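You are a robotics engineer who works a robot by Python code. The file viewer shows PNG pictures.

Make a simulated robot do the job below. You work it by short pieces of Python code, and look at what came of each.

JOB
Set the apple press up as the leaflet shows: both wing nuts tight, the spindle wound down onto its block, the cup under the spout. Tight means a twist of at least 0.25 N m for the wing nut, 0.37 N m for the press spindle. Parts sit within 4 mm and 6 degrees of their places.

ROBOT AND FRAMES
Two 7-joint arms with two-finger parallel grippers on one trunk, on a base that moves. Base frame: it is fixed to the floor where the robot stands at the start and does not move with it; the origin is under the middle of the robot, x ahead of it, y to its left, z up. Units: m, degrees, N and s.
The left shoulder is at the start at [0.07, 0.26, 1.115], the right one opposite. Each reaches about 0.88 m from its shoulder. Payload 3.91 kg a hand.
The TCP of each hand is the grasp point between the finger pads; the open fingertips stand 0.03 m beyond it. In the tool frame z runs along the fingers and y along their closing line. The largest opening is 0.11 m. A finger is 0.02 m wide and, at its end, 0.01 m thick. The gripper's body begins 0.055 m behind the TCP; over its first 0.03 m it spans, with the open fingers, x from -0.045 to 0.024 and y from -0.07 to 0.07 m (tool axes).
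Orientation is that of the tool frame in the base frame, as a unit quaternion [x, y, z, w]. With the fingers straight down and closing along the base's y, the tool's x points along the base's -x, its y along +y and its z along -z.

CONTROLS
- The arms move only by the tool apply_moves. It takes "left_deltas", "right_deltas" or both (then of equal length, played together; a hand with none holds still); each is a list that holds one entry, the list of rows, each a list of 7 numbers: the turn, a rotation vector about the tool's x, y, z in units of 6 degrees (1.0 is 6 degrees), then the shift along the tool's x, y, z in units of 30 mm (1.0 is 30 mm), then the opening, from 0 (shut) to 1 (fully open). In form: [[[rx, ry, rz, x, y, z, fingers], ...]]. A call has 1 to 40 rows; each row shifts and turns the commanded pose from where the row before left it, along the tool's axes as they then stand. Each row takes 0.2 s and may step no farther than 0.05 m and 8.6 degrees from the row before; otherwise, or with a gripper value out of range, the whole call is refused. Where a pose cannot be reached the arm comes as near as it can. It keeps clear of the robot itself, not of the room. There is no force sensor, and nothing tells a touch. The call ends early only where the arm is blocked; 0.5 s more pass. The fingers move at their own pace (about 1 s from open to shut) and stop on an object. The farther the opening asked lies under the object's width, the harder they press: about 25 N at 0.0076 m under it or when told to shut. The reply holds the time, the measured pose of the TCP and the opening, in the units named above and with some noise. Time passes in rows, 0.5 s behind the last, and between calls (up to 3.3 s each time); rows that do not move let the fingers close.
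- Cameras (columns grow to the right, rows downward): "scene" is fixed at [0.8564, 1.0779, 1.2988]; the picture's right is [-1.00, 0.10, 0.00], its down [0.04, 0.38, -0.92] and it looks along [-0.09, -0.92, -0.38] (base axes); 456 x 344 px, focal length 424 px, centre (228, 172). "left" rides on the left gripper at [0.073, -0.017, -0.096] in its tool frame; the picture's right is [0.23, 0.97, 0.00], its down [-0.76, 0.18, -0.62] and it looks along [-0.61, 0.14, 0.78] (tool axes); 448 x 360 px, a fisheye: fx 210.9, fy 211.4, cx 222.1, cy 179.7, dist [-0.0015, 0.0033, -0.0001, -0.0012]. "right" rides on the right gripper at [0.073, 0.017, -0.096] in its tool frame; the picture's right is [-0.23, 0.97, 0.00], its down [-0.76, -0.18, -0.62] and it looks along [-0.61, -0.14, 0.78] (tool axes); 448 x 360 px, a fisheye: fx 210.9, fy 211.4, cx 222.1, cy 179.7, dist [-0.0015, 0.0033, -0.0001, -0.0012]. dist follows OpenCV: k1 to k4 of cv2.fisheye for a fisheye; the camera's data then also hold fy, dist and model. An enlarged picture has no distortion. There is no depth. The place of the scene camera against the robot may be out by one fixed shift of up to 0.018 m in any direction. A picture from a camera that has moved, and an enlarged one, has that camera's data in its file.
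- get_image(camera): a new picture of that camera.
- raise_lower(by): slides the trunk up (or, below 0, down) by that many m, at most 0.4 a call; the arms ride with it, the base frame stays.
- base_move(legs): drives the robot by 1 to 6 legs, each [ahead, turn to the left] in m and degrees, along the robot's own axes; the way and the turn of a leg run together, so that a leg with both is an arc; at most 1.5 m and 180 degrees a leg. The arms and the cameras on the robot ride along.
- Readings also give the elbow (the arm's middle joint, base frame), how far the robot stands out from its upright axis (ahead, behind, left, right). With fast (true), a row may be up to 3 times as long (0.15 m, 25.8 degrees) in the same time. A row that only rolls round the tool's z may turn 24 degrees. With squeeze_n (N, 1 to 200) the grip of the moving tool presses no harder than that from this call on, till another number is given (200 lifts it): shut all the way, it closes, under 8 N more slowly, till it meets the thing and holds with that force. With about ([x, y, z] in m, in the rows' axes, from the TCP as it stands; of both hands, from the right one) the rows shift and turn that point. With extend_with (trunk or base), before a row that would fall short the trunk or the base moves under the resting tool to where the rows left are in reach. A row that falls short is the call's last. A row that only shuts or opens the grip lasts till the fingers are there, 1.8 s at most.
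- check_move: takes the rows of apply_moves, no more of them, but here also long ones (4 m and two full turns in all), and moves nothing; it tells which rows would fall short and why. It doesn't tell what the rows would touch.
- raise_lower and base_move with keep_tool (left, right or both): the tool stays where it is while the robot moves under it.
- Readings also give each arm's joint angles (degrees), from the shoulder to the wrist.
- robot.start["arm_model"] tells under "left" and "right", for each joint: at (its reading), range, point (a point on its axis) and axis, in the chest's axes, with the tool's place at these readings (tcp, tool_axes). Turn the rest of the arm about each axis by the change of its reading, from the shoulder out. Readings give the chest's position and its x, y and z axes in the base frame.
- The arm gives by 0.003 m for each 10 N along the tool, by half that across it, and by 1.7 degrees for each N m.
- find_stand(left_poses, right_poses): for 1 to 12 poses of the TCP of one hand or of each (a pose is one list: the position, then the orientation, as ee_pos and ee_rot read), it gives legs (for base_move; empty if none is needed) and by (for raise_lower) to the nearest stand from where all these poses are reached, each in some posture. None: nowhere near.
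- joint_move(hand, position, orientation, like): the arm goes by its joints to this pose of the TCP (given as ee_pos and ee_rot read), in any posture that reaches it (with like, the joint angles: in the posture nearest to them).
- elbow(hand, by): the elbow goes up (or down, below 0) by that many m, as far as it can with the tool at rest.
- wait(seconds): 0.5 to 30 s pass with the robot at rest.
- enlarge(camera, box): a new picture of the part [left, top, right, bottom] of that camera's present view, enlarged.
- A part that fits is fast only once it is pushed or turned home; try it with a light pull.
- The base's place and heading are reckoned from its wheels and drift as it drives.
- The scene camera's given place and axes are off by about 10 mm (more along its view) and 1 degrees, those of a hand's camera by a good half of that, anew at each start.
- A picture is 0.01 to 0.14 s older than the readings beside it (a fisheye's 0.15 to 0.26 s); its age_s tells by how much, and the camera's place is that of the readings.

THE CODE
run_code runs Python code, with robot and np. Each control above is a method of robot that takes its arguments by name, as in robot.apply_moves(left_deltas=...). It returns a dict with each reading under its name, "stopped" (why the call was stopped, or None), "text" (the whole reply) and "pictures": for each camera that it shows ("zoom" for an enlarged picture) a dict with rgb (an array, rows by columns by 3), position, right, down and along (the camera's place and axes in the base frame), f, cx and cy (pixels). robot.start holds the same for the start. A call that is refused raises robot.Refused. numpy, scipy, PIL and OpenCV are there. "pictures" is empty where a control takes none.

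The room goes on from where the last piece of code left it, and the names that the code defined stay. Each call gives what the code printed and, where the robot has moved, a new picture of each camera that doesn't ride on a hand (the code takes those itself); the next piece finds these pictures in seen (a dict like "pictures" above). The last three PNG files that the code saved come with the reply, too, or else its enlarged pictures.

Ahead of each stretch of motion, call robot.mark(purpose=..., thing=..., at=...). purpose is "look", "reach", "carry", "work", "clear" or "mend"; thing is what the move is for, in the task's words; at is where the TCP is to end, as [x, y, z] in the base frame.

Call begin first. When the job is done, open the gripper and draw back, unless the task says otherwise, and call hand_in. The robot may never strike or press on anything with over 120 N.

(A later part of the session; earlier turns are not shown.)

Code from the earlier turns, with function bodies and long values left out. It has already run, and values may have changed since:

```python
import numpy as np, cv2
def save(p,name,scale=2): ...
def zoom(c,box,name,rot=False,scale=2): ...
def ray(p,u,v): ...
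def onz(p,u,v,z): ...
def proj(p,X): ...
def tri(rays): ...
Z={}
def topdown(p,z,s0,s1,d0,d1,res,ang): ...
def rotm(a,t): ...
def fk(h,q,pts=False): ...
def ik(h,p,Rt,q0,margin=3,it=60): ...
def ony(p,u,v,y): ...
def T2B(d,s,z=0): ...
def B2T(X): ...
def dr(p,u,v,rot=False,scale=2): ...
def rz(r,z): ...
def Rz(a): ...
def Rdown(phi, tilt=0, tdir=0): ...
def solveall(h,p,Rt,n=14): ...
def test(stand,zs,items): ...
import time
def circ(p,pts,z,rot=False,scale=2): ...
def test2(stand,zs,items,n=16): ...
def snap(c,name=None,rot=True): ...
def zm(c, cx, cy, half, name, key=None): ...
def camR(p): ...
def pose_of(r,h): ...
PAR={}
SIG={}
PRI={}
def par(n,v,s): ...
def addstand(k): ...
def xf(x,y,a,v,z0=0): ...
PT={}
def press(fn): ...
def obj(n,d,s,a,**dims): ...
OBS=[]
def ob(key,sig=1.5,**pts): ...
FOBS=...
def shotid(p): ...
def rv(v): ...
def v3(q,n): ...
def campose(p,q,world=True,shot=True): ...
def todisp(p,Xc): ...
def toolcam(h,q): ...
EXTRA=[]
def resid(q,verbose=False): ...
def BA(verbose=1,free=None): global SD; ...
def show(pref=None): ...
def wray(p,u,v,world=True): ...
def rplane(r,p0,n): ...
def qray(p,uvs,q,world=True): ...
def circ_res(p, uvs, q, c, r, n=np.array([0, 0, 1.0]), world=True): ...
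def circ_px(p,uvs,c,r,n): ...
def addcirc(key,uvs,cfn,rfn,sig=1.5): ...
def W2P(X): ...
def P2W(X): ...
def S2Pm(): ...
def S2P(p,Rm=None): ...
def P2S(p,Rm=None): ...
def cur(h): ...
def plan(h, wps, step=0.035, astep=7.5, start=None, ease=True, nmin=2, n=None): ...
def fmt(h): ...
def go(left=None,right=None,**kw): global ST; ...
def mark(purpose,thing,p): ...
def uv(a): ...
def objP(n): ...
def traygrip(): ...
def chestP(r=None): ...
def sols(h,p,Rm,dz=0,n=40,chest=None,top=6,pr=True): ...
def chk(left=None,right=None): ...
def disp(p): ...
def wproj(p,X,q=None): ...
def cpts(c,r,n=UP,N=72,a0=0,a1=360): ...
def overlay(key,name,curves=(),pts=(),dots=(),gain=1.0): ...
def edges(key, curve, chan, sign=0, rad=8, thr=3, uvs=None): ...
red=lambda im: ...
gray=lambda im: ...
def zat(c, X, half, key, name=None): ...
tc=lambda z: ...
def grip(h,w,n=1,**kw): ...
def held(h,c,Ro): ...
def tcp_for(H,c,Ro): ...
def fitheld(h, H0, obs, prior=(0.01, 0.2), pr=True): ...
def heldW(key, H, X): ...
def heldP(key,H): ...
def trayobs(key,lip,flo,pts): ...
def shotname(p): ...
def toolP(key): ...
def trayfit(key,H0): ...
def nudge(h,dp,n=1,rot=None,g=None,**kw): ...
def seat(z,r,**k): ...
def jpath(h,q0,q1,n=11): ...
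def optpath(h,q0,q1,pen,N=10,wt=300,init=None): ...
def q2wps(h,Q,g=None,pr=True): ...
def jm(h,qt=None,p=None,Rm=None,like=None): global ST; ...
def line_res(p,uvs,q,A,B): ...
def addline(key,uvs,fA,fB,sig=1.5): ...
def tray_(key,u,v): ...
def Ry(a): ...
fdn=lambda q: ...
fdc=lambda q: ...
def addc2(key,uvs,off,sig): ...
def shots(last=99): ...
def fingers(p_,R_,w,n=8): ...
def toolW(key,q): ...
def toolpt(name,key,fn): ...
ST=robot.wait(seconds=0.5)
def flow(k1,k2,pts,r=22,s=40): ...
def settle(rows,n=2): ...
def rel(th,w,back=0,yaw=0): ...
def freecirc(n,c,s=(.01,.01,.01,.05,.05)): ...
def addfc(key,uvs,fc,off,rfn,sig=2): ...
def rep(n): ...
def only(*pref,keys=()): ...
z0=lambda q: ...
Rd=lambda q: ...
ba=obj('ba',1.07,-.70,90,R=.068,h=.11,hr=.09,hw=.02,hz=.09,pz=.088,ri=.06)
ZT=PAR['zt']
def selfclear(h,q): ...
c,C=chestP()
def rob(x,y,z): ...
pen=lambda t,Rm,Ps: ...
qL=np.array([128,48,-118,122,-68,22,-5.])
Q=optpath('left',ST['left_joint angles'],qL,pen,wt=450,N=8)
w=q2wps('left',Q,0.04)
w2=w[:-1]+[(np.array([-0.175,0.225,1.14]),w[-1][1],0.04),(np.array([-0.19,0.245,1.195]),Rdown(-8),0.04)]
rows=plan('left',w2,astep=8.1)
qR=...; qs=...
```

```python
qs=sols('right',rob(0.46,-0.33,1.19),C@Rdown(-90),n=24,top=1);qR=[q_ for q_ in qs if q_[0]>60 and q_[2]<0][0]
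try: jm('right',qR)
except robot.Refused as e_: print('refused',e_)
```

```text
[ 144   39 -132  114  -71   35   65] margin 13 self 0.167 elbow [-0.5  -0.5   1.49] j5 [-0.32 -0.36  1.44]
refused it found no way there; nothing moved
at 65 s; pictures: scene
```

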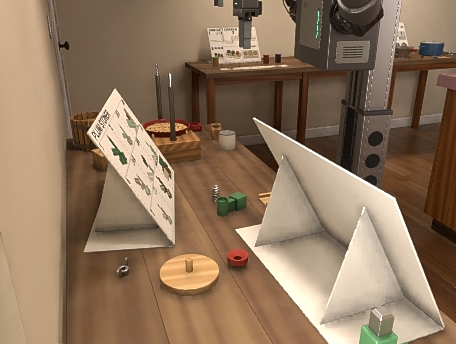

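```python
q0=np.array(ST['right_joint angles'])
def devi(h,qa,qb):
    T_=np.array([fk(h,qa+(qb-qa)*a)[0] for a in np.linspace(0,1,15)]);a,b=T_[0],T_[-1]
    s=np.clip((T_-a)@(b-a)/np.dot(b-a,b-a),0,1);return np.linalg.norm(T_-a-s[:,None]*(b-a),axis=1).max(),min(a[2],b[2])-T_[:,2].min()
print(devi('right',q0,qR))
for qe in ([110,55,-100,110,-72,25,70],[100,60,-85,105,-75,30,70],[90,65,-75,100,-75,30,70],[120,50,-110,105,-72,30,70]):
    qe=np.array(qe,float);t,Rt=fk('right',qe);print(qe,np.round(devi('right',q0,qe),3),np.round(c+C@t,2),np.round(C@Rt[:,2],2))
```

```text
(np.float64(0.20885931319732212), np.float64(0.0673253846318638))
[ 110.   55. -100.  110.  -72.   25.   70.] [0.23  0.011] [-0.24 -0.36  1.1 ] [ 0.07  0.38 -0.92]
[100.  60. -85. 105. -75.  30.  70.] [0.227 0.008] [-0.24 -0.37  1.12] [ 0.11  0.54 -0.84]
[ 90.  65. -75. 100. -75.  30.  70.] [0.224 0.003] [-0.23 -0.41  1.1 ] [ 0.2   0.6  -0.77]
[ 120.   50. -110.  105.  -72.   30.   70.] [0.23  0.028] [-0.23 -0.37  1.13] [ 0.05  0.32 -0.95]
at 65 s; pictures: none, as the robot has not moved
```

```python
Q=optpath('right',q0,qR,lambda t,Rm,Ps:[1500*max(0,1.17-t[2])],wt=600,N=5);_=q2wps('right',Q)
qmid=Q[3];print(devi('right',q0,qmid),devi('right',qmid,qR))
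d1,d2=devi('right',q0,qmid),devi('right',qmid,qR)
if max(d1[0],d2[0])<0.15 and max(d1[1],d2[1])<0.045:
    jm('right',qmid);jm('right',qR)
```

```text
[  2 123  21 124 -42  41 137] tcp [-0.33 -0.39  1.28] z [ 0.4  0.4 -0.8] el [-0.68 -0.56  1.47] self 0.20
[ 30 101  -7 127 -35  35 123] tcp [-0.33 -0.4   1.26] z [ 0.6  0.7 -0.5] el [-0.72 -0.62  1.33] self 0.23
[ 62  89 -35 124 -45  37 108] tcp [-0.32 -0.39  1.24] z [ 0.5  0.8 -0.4] el [-0.68 -0.63  1.26] self 0.24
[ 93  80 -64 118 -59  39  94] tcp [-0.3  -0.39  1.22] z [ 0.4  0.7 -0.6] el [-0.62 -0.63  1.27] self 0.23
[122  66 -97 113 -71  39  80] tcp [-0.28 -0.38  1.2 ] z [ 0.2  0.6 -0.8] el [-0.56 -0.61  1.34] self 0.22
[ 144   39 -132  114  -71   35   65] tcp [-0.28 -0.39  1.19] z [-0.  0. -1.] el [-0.5  -0.5   1.49] self 0.17
(np.float64(0.12232595125010177), np.float64(0.0023204495533429015)) (np.float64(0.0961660122759748), np.float64(0.033534654047486186))
right: P[-0.3164 -0.3938  1.2426] z[ 0.498  0.75  -0.435] xaz -164.2 open 0.1101 q [46.8, 88.2, -20.9, 123.9, -45.1, 36.2, 108.0] elbow [-0.681 -0.631  1.257]
t 67.9 stopped None chest z 1.2546
right: P[-0.28   -0.3892  1.1943] z[ 0.  0. -1.] xaz -100.1 open 0.1101 q [145.1, 38.8, -133.5, 114.2, -70.0, 35.0, 65.5] elbow [-0.5   -0.503  1.494]
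t 71.8 stopped None chest z 1.2547
at 72 s; pictures: scene
```

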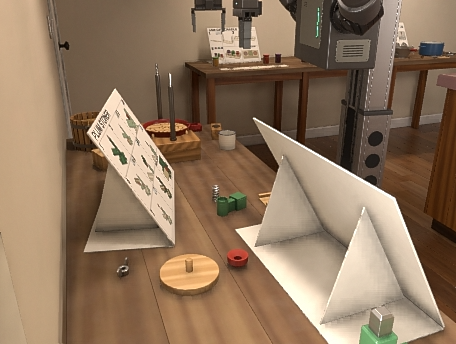

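```python
for k_,uv_ in (('L1base',(450,127)),('L1bask',(80,314)),('L1spin',(800,258)),('L20b',(288,100))): print(W2P(rz(wray(k_,*uv_),ZT)))
c,C=chestP();hd0=np.degrees(np.arctan2(C[1,0],C[0,0]));v=np.array([-0.412,0.127])-c[:2];b=np.degrees(np.arctan2(v[1],v[0]));print(c,hd0,b,np.linalg.norm(v))
r=robot.base_move(legs=[[0,float(b-hd0)],[float(np.linalg.norm(v)),0],[0,float(-4-b)]]);ST=r;print(r['stopped'],r['robot x, y, heading'],r['time'])
STAND=2;addstand(2)
print(chestP());print(fmt('left'));print(fmt('right'))
pl=snap('left','l.png');pr=snap('right','r.png')
```

```text
[ 0.3377 -0.0353  0.8002]
[ 0.3384 -0.0655  0.8002]
[ 0.3362 -0.0016  0.8002]
[ 0.3311 -0.0654  0.8002]
[-0.6736  0.0172  1.2547] -10.139498508358944 22.76673858946604 0.2836689372396232
None [0.5071, -0.3208, 11.3] 77.2
(array([-0.4122,  0.1263,  1.2539]), array([[ 0.9976,  0.0691, -0.0001],
       [-0.0691,  0.9976, -0.0007],
       [ 0.    ,  0.0007,  1.    ]]))
left: P[0.0459 0.4039 1.1955] z[-0.001  0.008 -1.   ] xaz -2.0 open 0.0404 q [136.5, 43.0, -114.2, 119.5, -82.8, 32.9, -16.8] elbow [-0.094  0.604  1.462]
right: P[ 0.0254 -0.2339  1.1928] z[-0.001  0.002 -1.   ] xaz -94.0 open 0.1101 q [144.9, 38.9, -133.3, 114.1, -70.1, 35.0, 65.4] elbow [-0.183 -0.37   1.495]
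at 77 s; pictures: scene, l.png, r.png
```

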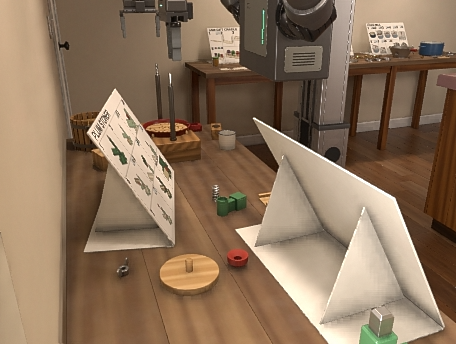

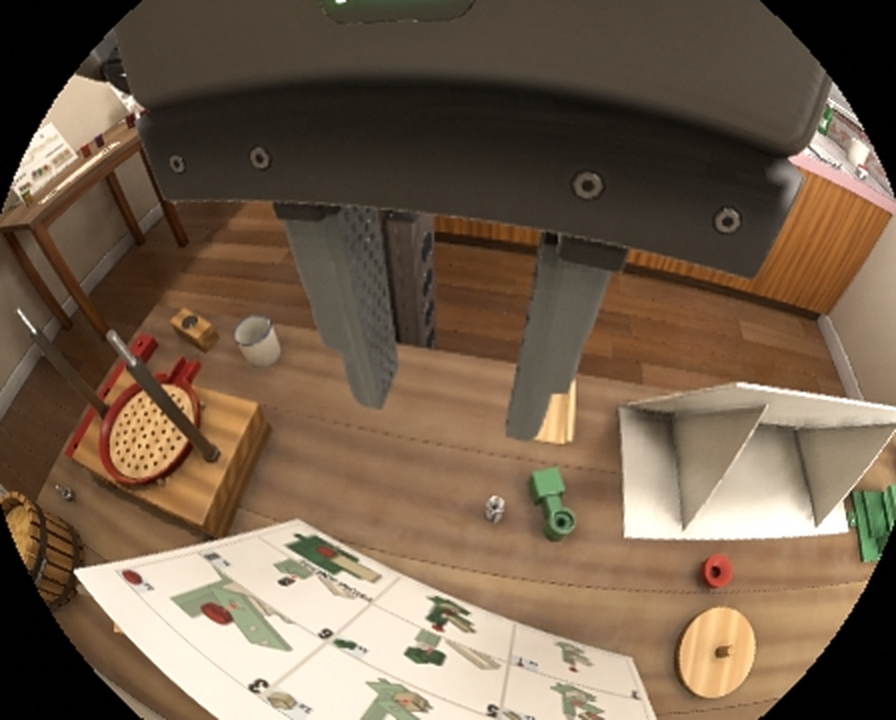

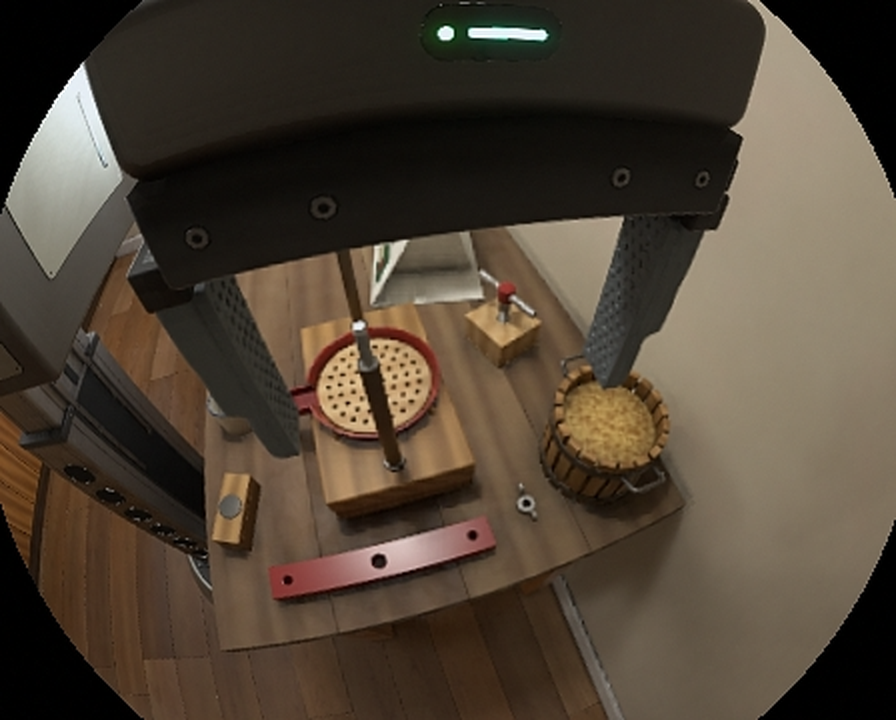

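```python
ST=robot.wait(seconds=0.5)
zm('right',420,410,140,'z1.png','R21');zm('right',590,440,100,'z2.png','R21b');zm('right',350,540,150,'z3.png','R21c')
```

```text
at 78 s; pictures: scene, z1.png, z2.png, z3.png
```

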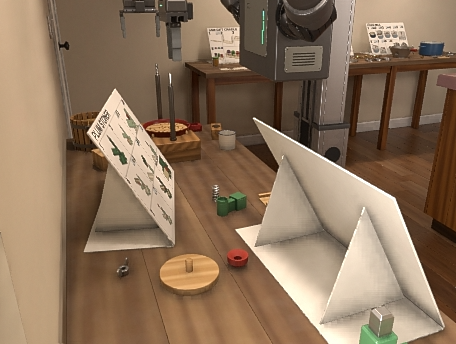

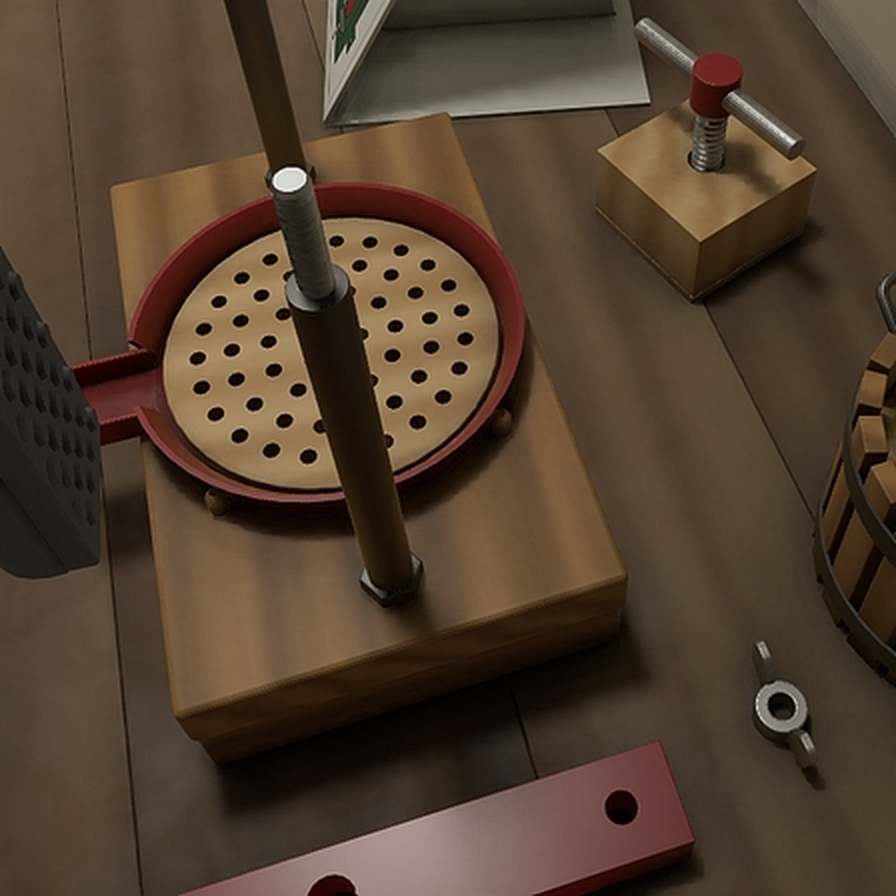

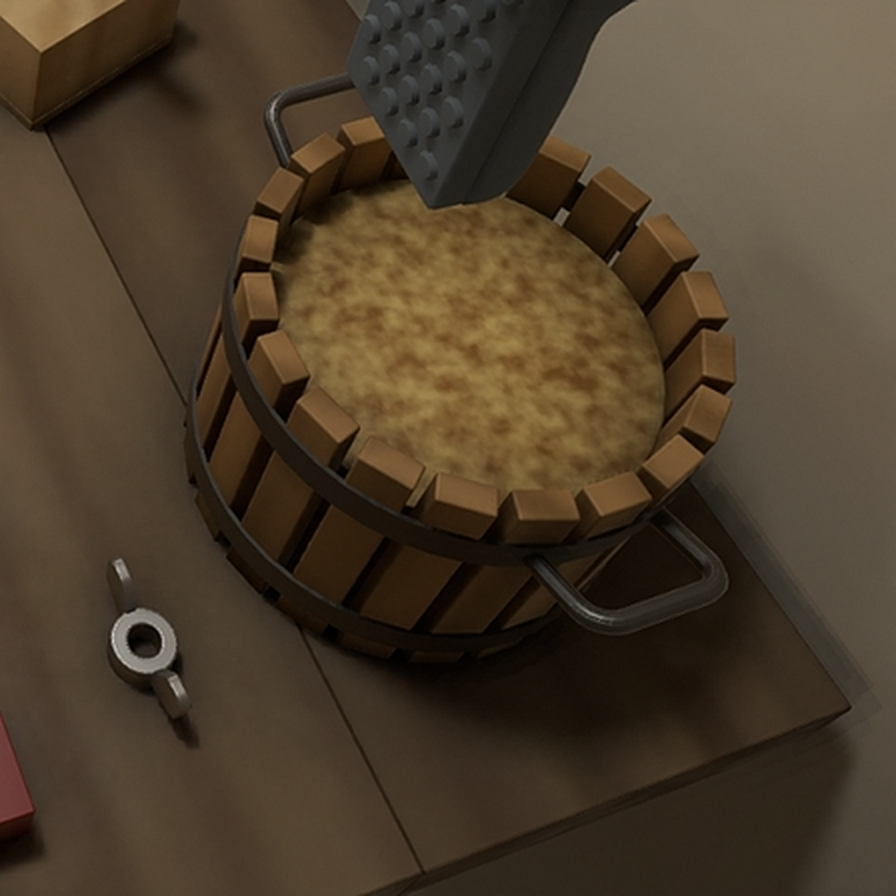

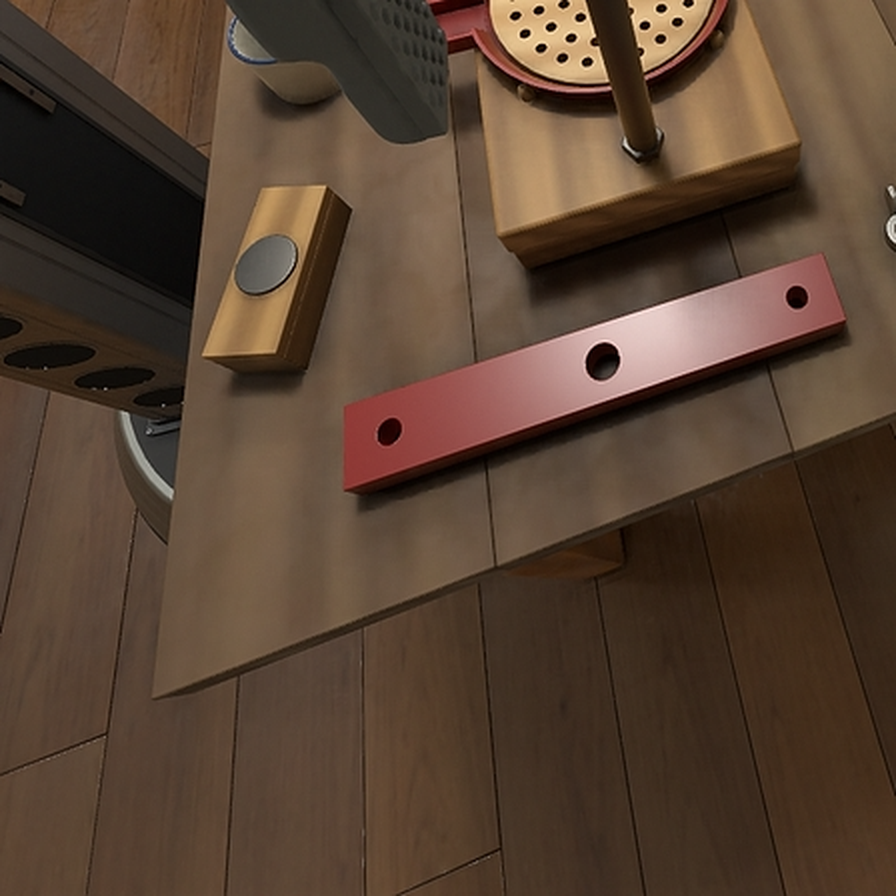

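```python
zm('left',215,400,85,'z1.png','L21');zm('left',715,625,55,'z2.png','L21p');zm('right',527,502,30,'z3.png','R21n')
```

```text
at 78 s; pictures: z1.png, z2.png, z3.png
```

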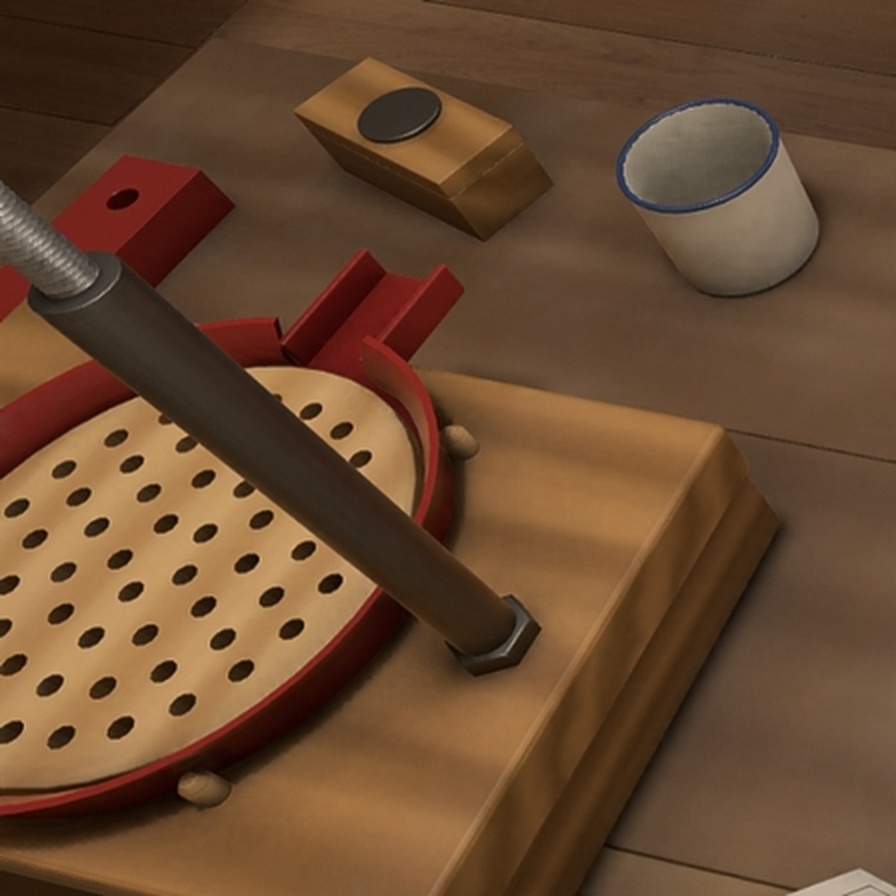

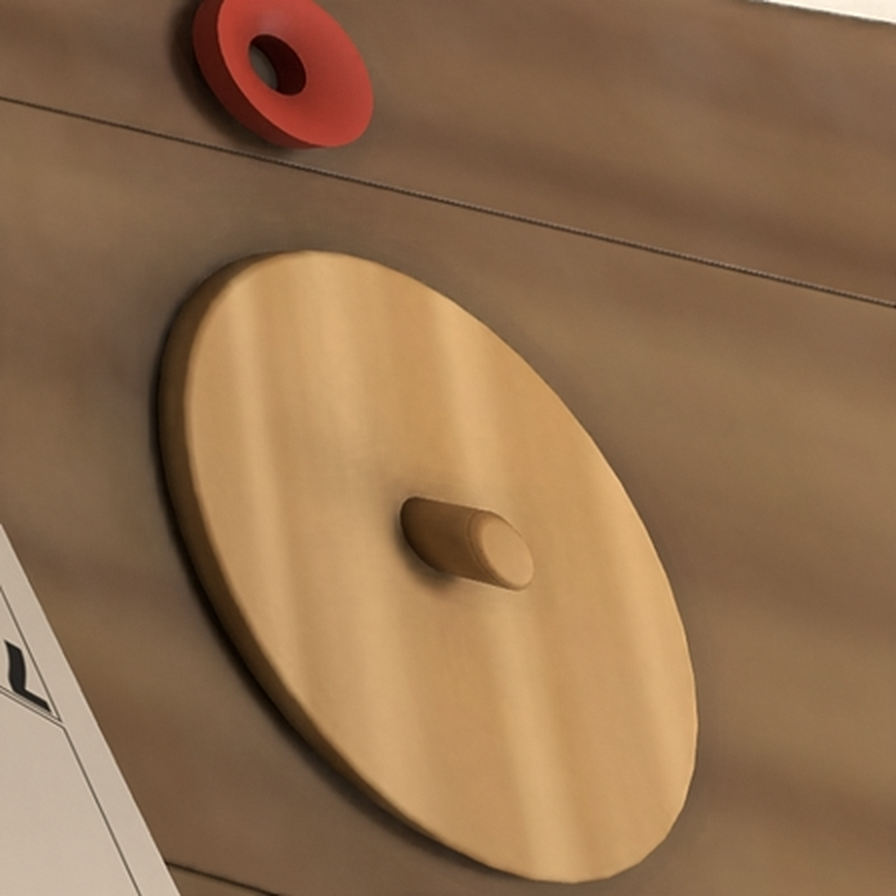

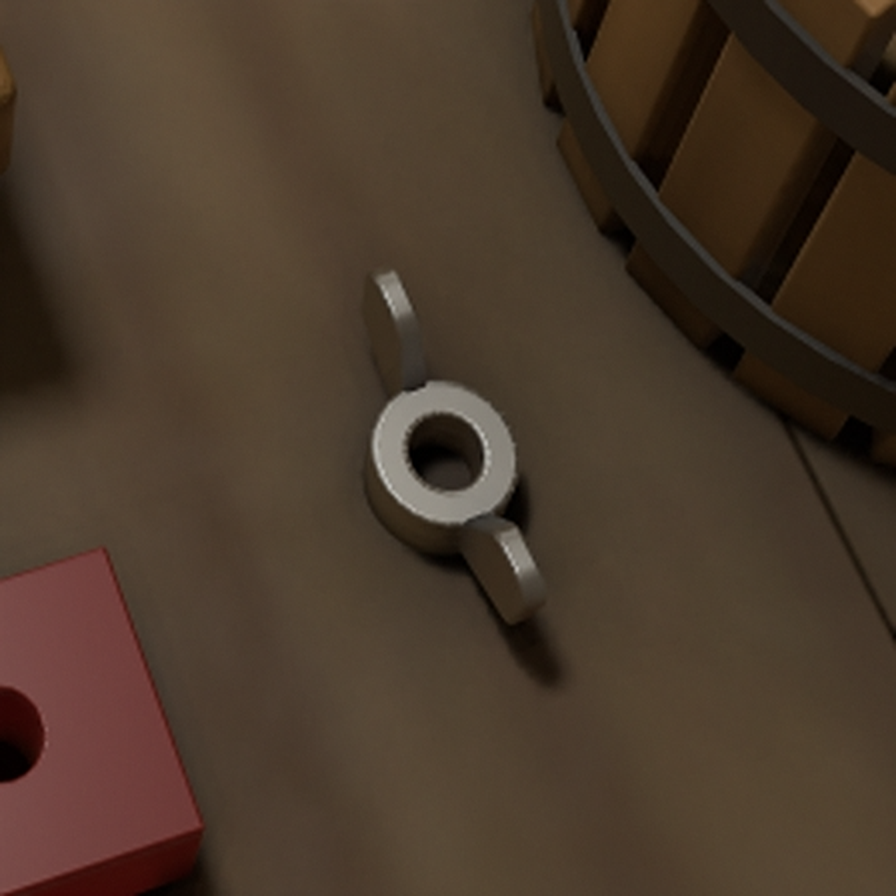

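```python
class Trk(dict):
    def __getitem__(s,k): s.used.add(k);return dict.__getitem__(s,k)
def blocks():
    B=[];by={}
    for key,n,uv_,sig in OBS: by.setdefault(key,[]).append((n,uv_,sig))
    for key,l in by.items():
        def f(q,key=key,l=l):
            t,Rc=campose(Z[key],q);X=np.array([PT[n](q) for n,_,_ in l])
            return ((todisp(Z[key],(X-t)@Rc)-np.array([u for _,u,_ in l]))/np.array([s for *_,s in l])[:,None]).ravel()
        B.append((key,f,l))
    def ff(q):
        o=[]
        for key,sx,sy,uv_ in FOBS:
            p=Z[key];t,Rc=toolcam(p['cam'],q);o+=list((todisp(p,(np.array([sx*q['fw'],sy*q['fo'],q['fz']])-t)@Rc)[0]-uv_)/6)
        return np.array(o)
    B.append(('fing',ff,None))
    for i,f_ in enumerate(EXTRA): B.append(('X%d'%i,f_,None))
    return B
def BA(verbose=1,free=None,iters=4):
    global SD
    for key,*_ in OBS: shotname(Z[key])
    names=[n for n in PAR if free is None or free(n)];ix={n:i for i,n in enumerate(names)};sg=np.array([SIG[n] for n in names]);pr_=np.array([PRI[n] for n in names])
    B=[]
    for nm,f,l in blocks():
        tq=Trk(PAR);tq.used=set();f(tq);u=[n for n in tq.used if n in ix]
        if u: B.append((nm,f,l,u))
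    for it in range(iters):
        x=(np.array([PAR[n] for n in names])-pr_)/sg;Hs=np.eye(len(names));g=x.copy();q=dict(PAR)
        for nm,f,l,u in B:
            r0=np.asarray(f(q));J=np.zeros((len(r0),len(u)))
            for j,n in enumerate(u):
                q[n]+=1e-6;J[:,j]=(np.asarray(f(q))-r0)/1e-6*SIG[n];q[n]=PAR[n]
            w=1/np.sqrt(1+(r0/(2 if it else 20))**2);ii=[ix[n] for n in u];Hs[np.ix_(ii,ii)]+=J.T@(J*w[:,None]);g[ii]+=J.T@(w*r0)
        dx=-np.linalg.solve(Hs,g);PAR.update(zip(names,(x+dx)*sg+pr_))
    SD.update(zip(names,np.sqrt(np.diag(np.linalg.inv(Hs)))*sg));R_=[]
    for nm,f,l,u in B:
        r0=np.asarray(f(PAR));R_+=list(r0)
        if verbose and nm not in QUIET:
            if l:
                for (n,_,s),e in zip(l,r0.reshape(-1,2)):
                    if np.abs(e).max()>2.5: print(nm,n,np.round(e*s,1))
            elif np.abs(r0).max()>3: print(nm,np.round(r0,1))
    print('rms %.2f'%np.sqrt(np.mean(np.square(R_))))
QUIET={'p','L2sp','R15','L8b'}
ob('R21',sig=2,FL=(109,186),BL=(448,112),BR=(627,576),FR=(176,715),foR=(220,766),topR=(290,180),shR=(318,289),pinFR=(211,495),pinBR=(505,416),hoFL=(598,152),hoFR=(700,240),hoBR=(816,168),hobFR=(696,302),hobFL=(598,215),cap=(718,70),h1=(621,807),bmBL=(659,742),bmBR=(694,841))
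ob('R21c',sig=2,h1=(797,297),h2=(603,361),h3=(389,431),bmFL=(344,407),bmFR=(344,489),bmBL=(823,253),bmBR=(846,320),bkFL=(261,187),bkBL=(328,185),bkBR=(281,360),bkFR=(202,356),disc=(266,264),FR=(498,237),BR=(801,144))
ob('L21',sig=2,h3=(122,199),bmFR=(127,155),bmFL=(201,168),bkFR=(370,57),bkBR=(294,110),bkBL=(438,185),bkFL=(511,124),disc=(400,114),FL=(724,426),pinFL=(448,431),pinBL=(187,783),shL=(75,284),foL=(782,522),s3R=(364,250),s3L=(445,264))
addcirc('R21b',[(345,125),(298,150),(265,190),(243,240),(243,290),(258,345),(300,412),(375,472),(460,508),(545,522),(620,510),(682,475),(720,425),(735,360),(719,295),(682,235),(630,183),(570,145)],ba(lambda q:(0,0,q['bah'])),lambda q:q['baR'],4)
addcirc('R21b',[(340,193),(410,180),(520,205),(600,258),(655,340),(664,400)],ba(lambda q:(0,0,q['bapz'])),lambda q:q['bari'],4)
ob('R21b',sig=3,hLF=(274,106),hRF=(597,624),hRB=(718,587))
pp=obj('pp',0.93,0.185,0,R=.058,h=.012,hp=.037);PT['peg']=pp(lambda q:(0,0,q['pphp']))
Z['Spp']=zm('scene',378,548,70,'z1.png')
addcirc('L21p',[(310,250),(420,283),(520,356),(610,470),(680,620),(698,740),(670,845),(580,883),(186,410),(200,500),(260,650),(350,775)],pp(lambda q:(0,0,q['pph'])),lambda q:q['ppR'],4);ob('L21p',sig=3,peg=(507,552))
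t0=time.time();BA();print(time.time()-t0);show(('st2','right','left','ba','zt','hb','pp','bk','bm'));shots(3);print(objP('ba'),objP('pp'));print(chestP())
ZT=PAR['zt'];ZB=ZT+PAR['hb'];bc,ba_=objP('ba')
for uv_ in [(538,503),(615,493),(464,494),(673,462),(390,463),(710,299),(720,355),(258,298),(257,240)]:
    X=W2P(rz(wray('R21b',*uv_),ZT+PAR['bah']))-bc;print(uv_,round(np.degrees(np.arctan2(X[1],X[0])),1),round(np.hypot(X[0],X[1]),4))
for uv_ in [(577,491),(513,489),(498,486),(439,474),(698,330),(700,364),(272,274),(277,318)]:
    X=W2P(rz(wray('R21b',*uv_),ZT+PAR['bah']))-bc;print('inner',round(np.degrees(np.arctan2(X[1],X[0])),1),round(np.hypot(X[0],X[1]),4))
print('corner',W2P(rz(wray('R21b',852,707),ZT)))
```

```text
R21c bkBR [-4.9 -5.5]
X29 [-1.2  0.7 -0.3 -3.1]
X31 [ 4.7 -0.4 -7.2]
rms 0.78
2.237116813659668
left_t0 -1.8±0.2; left_r0 1.0±1.1; left_t1 -6.4±0.3; left_r1 10.0±1.0; left_t2 2.0±0.5; left_r2 -10.8±1.0; right_t0 0.1±0.2; right_r0 -7.3±1.1; right_t1 -6.4±0.4; right_r1 -4.4±1.1; right_t2 -5.3±0.6; right_r2 12.0±1.1; zt 800.6±0.5; hb 68.1±0.3; bmx 946.9±1.0; bmy -556.0±1.1; bma 237.9±2.1; bml 129.8±0.3; bmw 18.6±0.2; bmh 22.2±0.3; bkx 763.2±0.9; bky -499.3±0.9; bka -23.7±3.1; bkl 18.8±0.1; bkw 44.9±0.1; bkh 36.0±0.3; bkh2 39.1±0.4; bax 1216.4±1.1; bay -433.2±1.4; baa 1814.0±4.7; baR 69.2±0.2; bah 107.8±0.4; bahr 91.3±0.3; bahw 17.4±0.4; bahz 96.4±0.5; bapz 83.3±1.1; bari 60.1±0.8; st2_x 9.6±1.3; st2_y -2.2±2.0; st2_a -16.6±2.0; ppx 870.0±4.3; ppy 394.4±13.7; ppa 226.9±500.0; ppR 57.8±2.6; pph 11.9±20.8; pphp 37.9±19.7
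L20 1 [-0.9  0.7 -0.7] [ 0.07 -0.02  0.06]
R21 2 [-0.  -0.4  0. ] [-0.08  0.01  0.04]
L21 2 [ 0.   0.4 -1. ] [ 0.23 -0.09 -0.05]
(array([ 0.2432, -0.1459,  0.8006]), np.float64(89.5220773563442)) (array([0.1137, 0.7419, 0.8006]), np.float64(-1.4114059702449244))
(array([-0.4123,  0.1268,  1.2539]), array([[ 0.9975,  0.071 ,  0.0001],
       [-0.071 ,  0.9975, -0.0003],
       [-0.0002,  0.0003,  1.    ]]))
(538, 503) -109.1 0.0639
(615, 493) -89.8 0.0643
(464, 494) -126.3 0.0645
(673, 462) -71.6 0.0649
(390, 463) -144.0 0.0647
(710, 299) -18.9 0.0665
(720, 355) -35.2 0.0658
(258, 298) 162.2 0.0651
(257, 240) 144.1 0.0653
inner -98.5 0.0613
inner -114.5 0.0603
inner -118.2 0.06
inner -132.7 0.0611
inner -28.8 0.0605
inner -39.7 0.0604
inner 154.4 0.0602
inner 168.6 0.0612
corner [ 0.3393 -0.2649  0.8006]
at 78 s; pictures: z1.png
```

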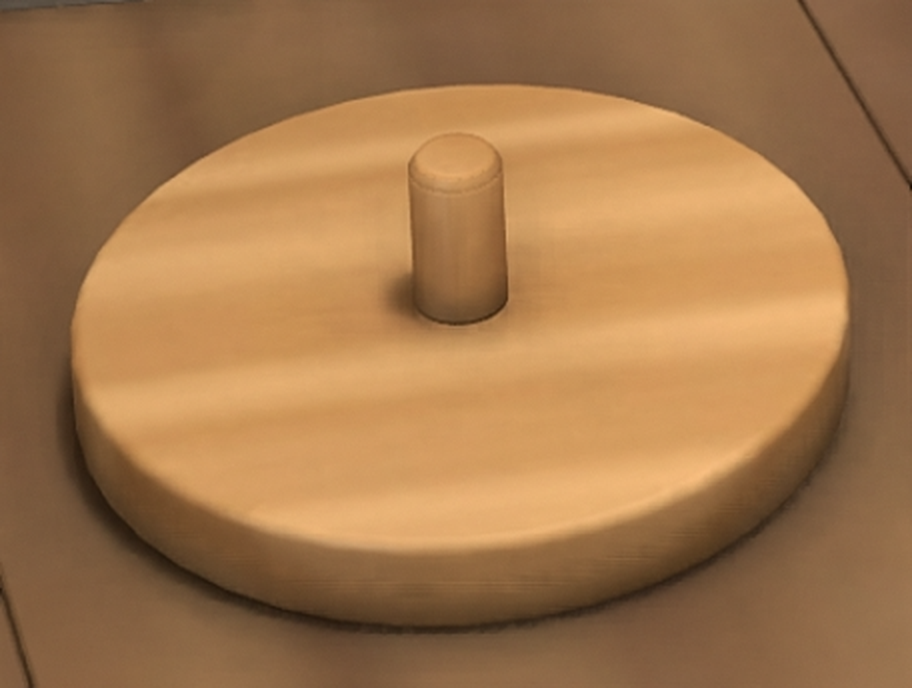

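```python
addcirc('Spp',[(72,335),(130,212),(280,112),(490,84),(690,122),(810,208),(849,300),(760,445),(590,525),(400,550),(200,505)],pp(lambda q:(0,0,q['pph'])),lambda q:q['ppR'],4)
addcirc('Spp',[(120,515),(260,600),(430,627),(620,600),(780,505)],pp(lambda q:(0,0,0)),lambda q:q['ppR'],4);ob('Spp',sig=4,peg=(457,158))
BA(0);show('pp');print(objP('pp'))
ZT=PAR['zt'];ZB=ZT+PAR['hb'];bc,ba_=objP('ba')
gB=bc+[0,0,PAR['bah']+0.009];RB=Rdown(ba_-180)
mark('reach','basket',gB)
rows=settle(plan('right',[((0.19,-0.17,1.10),RB,0.095),(gB+[0,0,0.045],RB,0.085)]))
if chk(right=rows):
    go(right=rows);print(gB);pr=snap('right','r.png');zm('right',450,420,170,'z1.png','R22')
```

```text
rms 0.78
ppx 871.3±1.4; ppy 391.8±1.2; ppa 226.9±500.0; ppR 57.3±0.2; pph 13.7±0.4; pphp 39.1±0.7
(array([0.114 , 0.7391, 0.8006]), np.float64(-1.4040869369818254))
CHK every row is in reach
right: P[ 0.2418 -0.1461  0.9624] z[ 0.004  0.001 -1.   ] xaz -90.8 open 0.0853 q [98.7, 10.0, -127.5, 52.7, -65.0, 27.9, 42.9] elbow [ 0.01  -0.205  1.292]
t 81.6 stopped None chest z 1.255
[ 0.2433 -0.146   0.9173]
at 82 s; pictures: scene, r.png, z1.png
```

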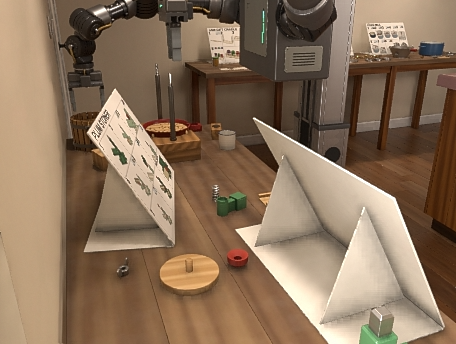

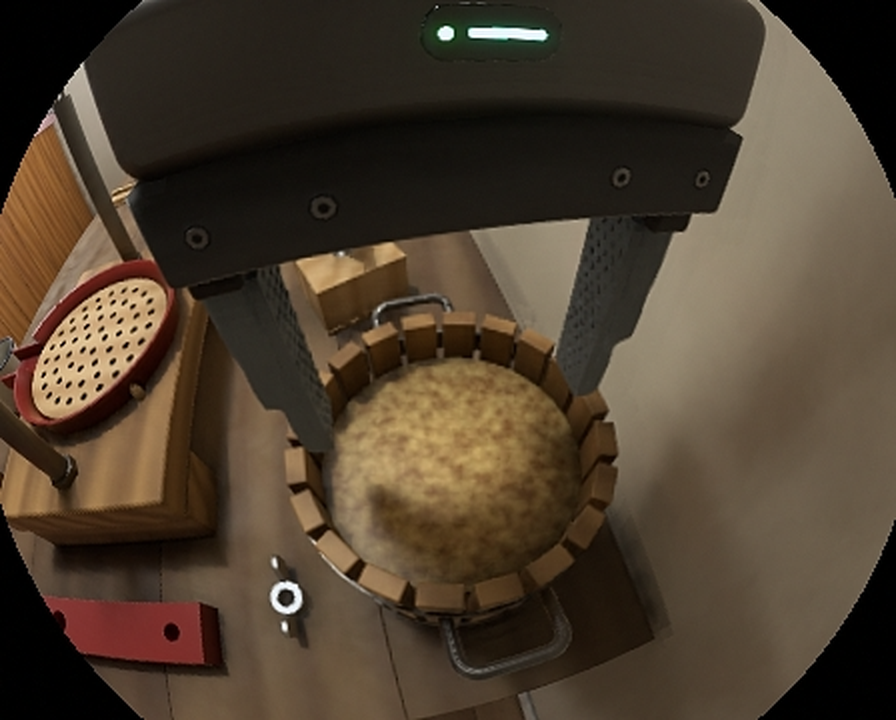

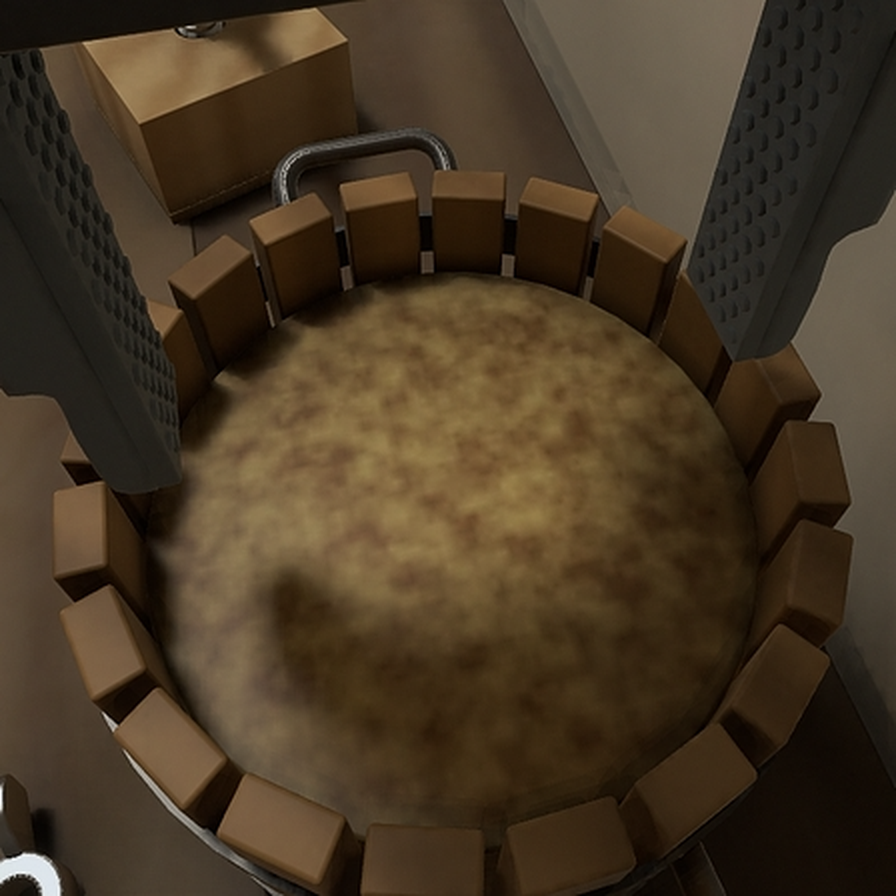

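```python
par('baw',.008,.002);par('bars',.060,.002);par('baro',.069,.002)
def stv(k,io,s,q=None):
    q=q or PAR;r=q['bars'] if io=='i' else q['baro'];a=np.radians(18*k)
    return (r*np.cos(a)-s*q['baw']*np.sin(a),r*np.sin(a)+s*q['baw']*np.cos(a),q['bah'])
STV22={(0,'o',1):(340,184),(0,'o',-1):(409,171),(0,'i',1):(348,211),(0,'i',-1):(416,197),(5,'o',1):(56,583),(5,'o',-1):(52,491),(5,'i',1):(108,560),(5,'i',-1):(104,482),(9,'i',-1):(368,824),(9,'i',1):(480,828),(10,'i',-1):(502,826),(10,'i',1):(611,797),(10,'o',1):(635,868),(-3,'o',-1):(688,241),(-3,'o',1):(625,205),(-5,'o',-1):(821,393),(-6,'o',1):(831,423),(-6,'i',1):(787,422),(-6,'o',-1):(851,502),(7,'o',-1):(113,737),(7,'i',-1):(157,687),(7,'i',1):(229,757)}
for (k,io,s),uv_ in STV22.items():
    PT[f'sv{k}{io}{s}']=ba(lambda q,k=k,io=io,s=s:stv(k,io,s,q));OBS.append(('R22',f'sv{k}{io}{s}',uv_,2.5))
addcirc('R22',[(400,278),(470,273),(560,293),(650,340),(720,415),(757,520)],ba(lambda q:(0,0,q['bapz'])),lambda q:q['bari'],4)
ob('R22',sig=2.5,hoFL=(80,43),hoFR=(139,121),hoBR=(348,41),hobFR=(173,225))
zm('right',150,470,100,'z1.png','R22b');zm('right',285,598,45,'z2.png','R22n')
QUIET|={'X29','X31'};BA();show(('ba','right'));shots(1);print(objP('ba'),toolP('R22'),cur('right')[0])
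```

```text
R21c bkBR [-4.9 -5.5]
R22 hoFL [-20.1 -34.1]
rms 0.90
right_t0 0.1±0.2; right_r0 -7.5±1.1; right_t1 -6.5±0.4; right_r1 -4.2±1.1; right_t2 -5.2±0.6; right_r2 12.4±1.0; bax 1216.6±1.1; bay -433.2±1.4; baa 1818.3±2.9; baR 69.3±0.2; bah 107.8±0.4; bahr 91.4±0.3; bahw 17.4±0.4; bahz 96.4±0.4; bapz 82.8±1.0; bari 60.3±0.7; baw 7.8±0.1; bars 60.5±0.3; baro 69.3±0.4
R22 2 [ 0.2 -0.5 -0.1] [ 0.02  0.04 -0.09]
(array([ 0.2433, -0.1459,  0.8006]), np.float64(89.78279220499788)) (array([ 0.2438, -0.1463,  0.9619]), array([[-0.0177, -0.9998,  0.0029],
       [-0.9998,  0.0177,  0.0002],
       [-0.0002, -0.0029, -1.    ]])) [ 0.2419 -0.1467  0.9624]
at 82 s; pictures: z1.png, z2.png
```

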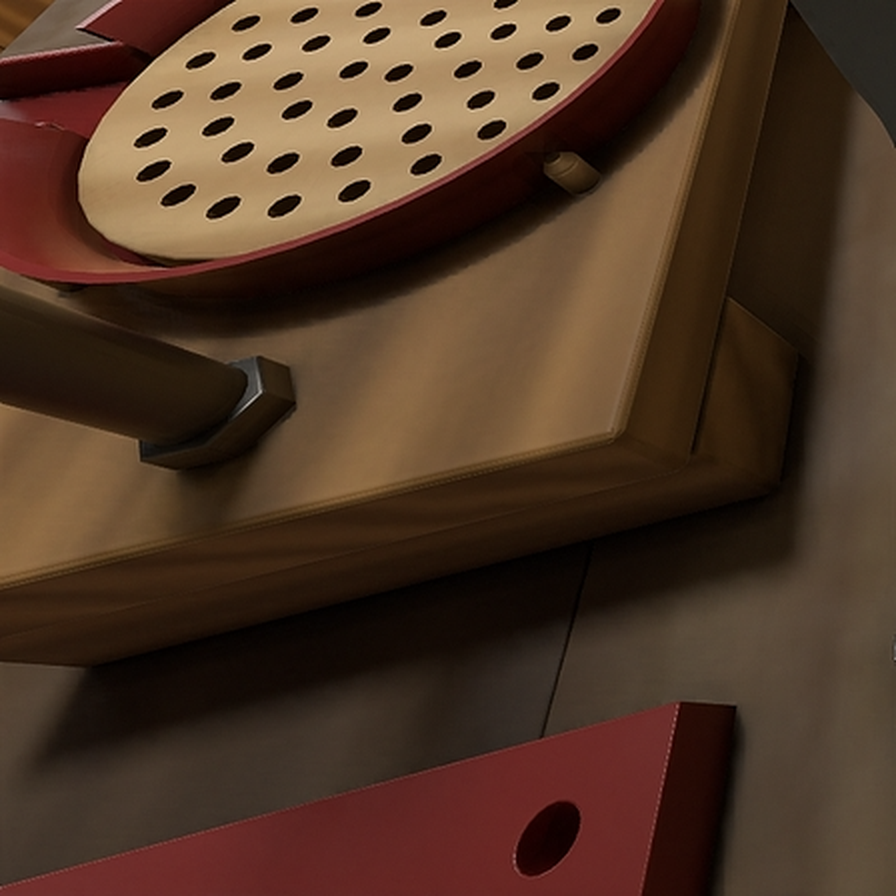

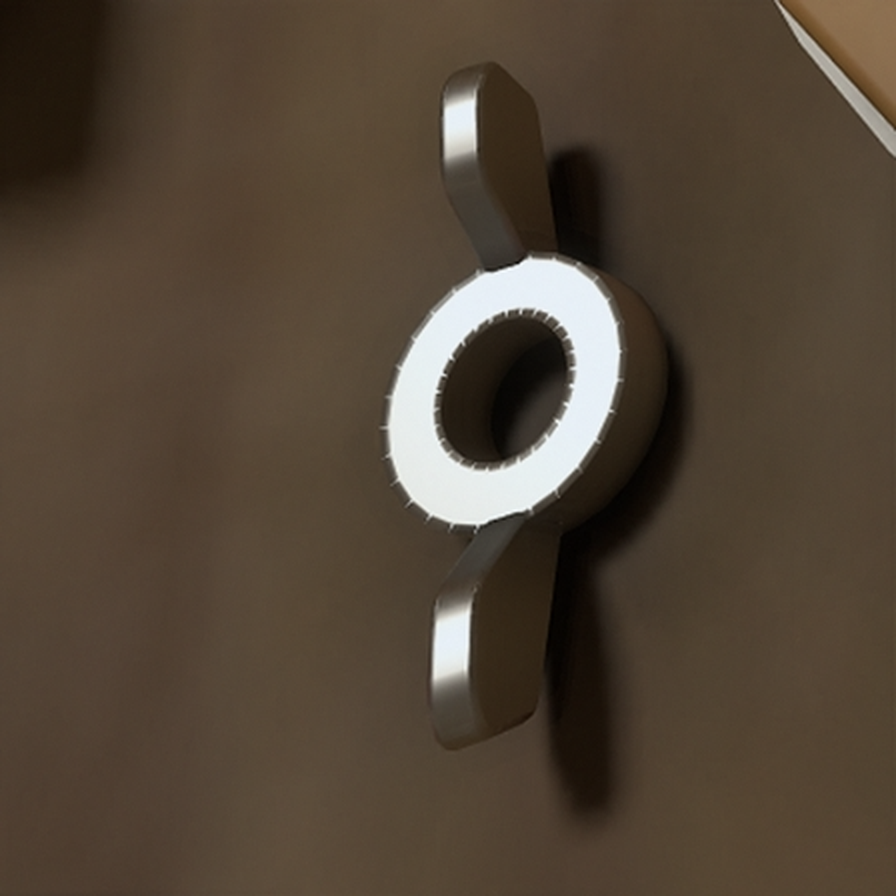

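```python
OBS[:]=[o for o in OBS if not(o[0]=='R22' and o[1]=='hoFL')]
ob('R22b',sig=3,BR=(620,433),pinBR=(552,160),h1=(547,839),bmBL=(679,702))
BA(0);ZT=PAR['zt'];ZB=ZT+PAR['hb'];bc,ba_=objP('ba');gB=bc+[0,0,PAR['bah']+0.009];RB=Rdown(ba_-180)
rows=plan('right',[(gB,RB,0.085)],start=toolP('R22'),step=0.015)
go(right=settle(rows+[[0,0,0,0,0,0,1.0]],2));print(gB)
zm('right',450,420,170,'z1.png','R23')
```

```text
rms 0.78
right: P[ 0.2441 -0.1461  0.9176] z[-0.002  0.006 -1.   ] xaz -89.7 open 0.0974 q [93.5, 8.4, -128.7, 47.9, -61.8, 27.6, 40.8] elbow [ 0.012 -0.197  1.259]
t 88.1 stopped None chest z 1.2538
[ 0.2433 -0.146   0.9173]
at 88 s; pictures: scene, z1.png
```

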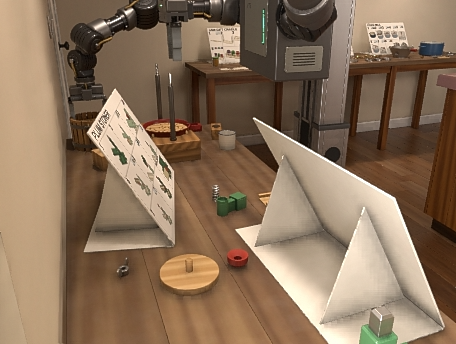

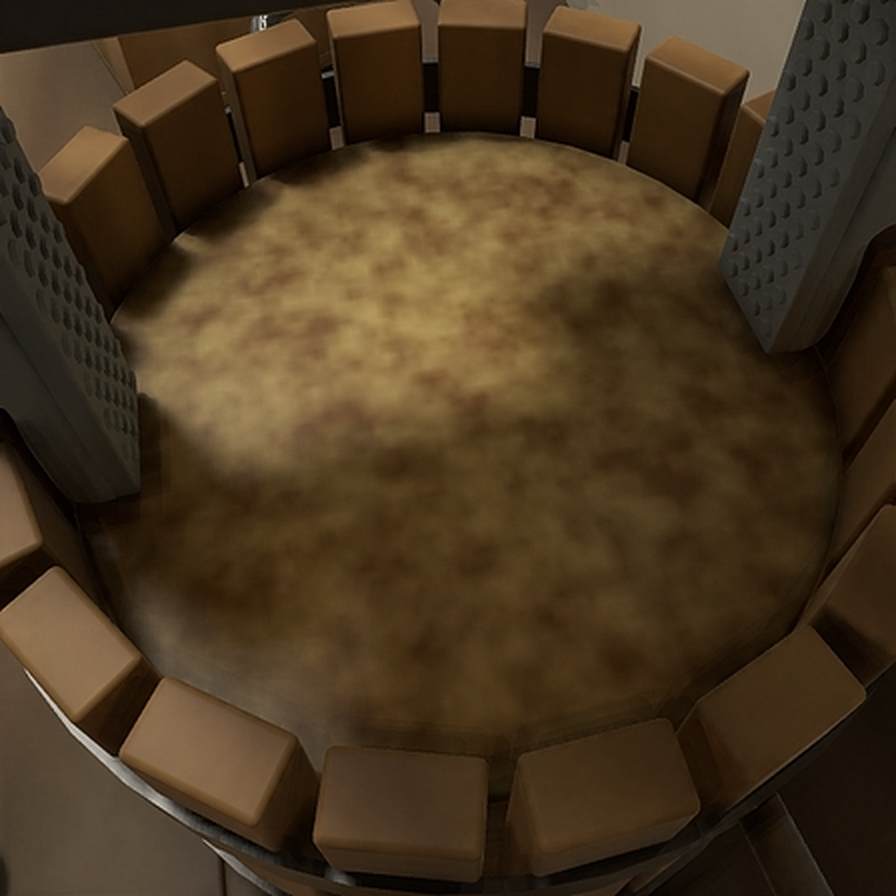

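```python
mark('carry','basket',[0,0,ZB+0.0117+PAR['bah']+0.009])
zpre=cur('right')[0][2]
go(right=settle(nudge('right',[0,0,0.016],3)))
zm('right',450,420,170,'z1.png','R24');zm('scene',180,260,50,'z2.png','S24')
pts=[(338,42),(417,26),(332,746),(487,757),(669,718),(61,566),(749,71)]
print(np.round(flow('R23','R24',pts)-np.c_[pts,np.zeros(len(pts))],1))
```

```text
right: P[ 0.2439 -0.1456  0.9271] z[-0.007  0.002 -1.   ] xaz -89.9 open 0.0974 q [94.9, 8.8, -128.2, 49.1, -63.2, 27.7, 41.0] elbow [ 0.015 -0.2    1.266]
t 89.6 stopped None chest z 1.255
[[-0.1 -0.3  1. ]
 [-0.1 -0.3  1. ]
 [ 0.5 -0.3  1. ]
 [ 0.1 -0.1  1. ]
 [-0.1 -0.1  1. ]
 [ 0.3  0.1  1. ]
 [-0.1 -0.2  1. ]]
at 90 s; pictures: scene, z1.png, z2.png
```

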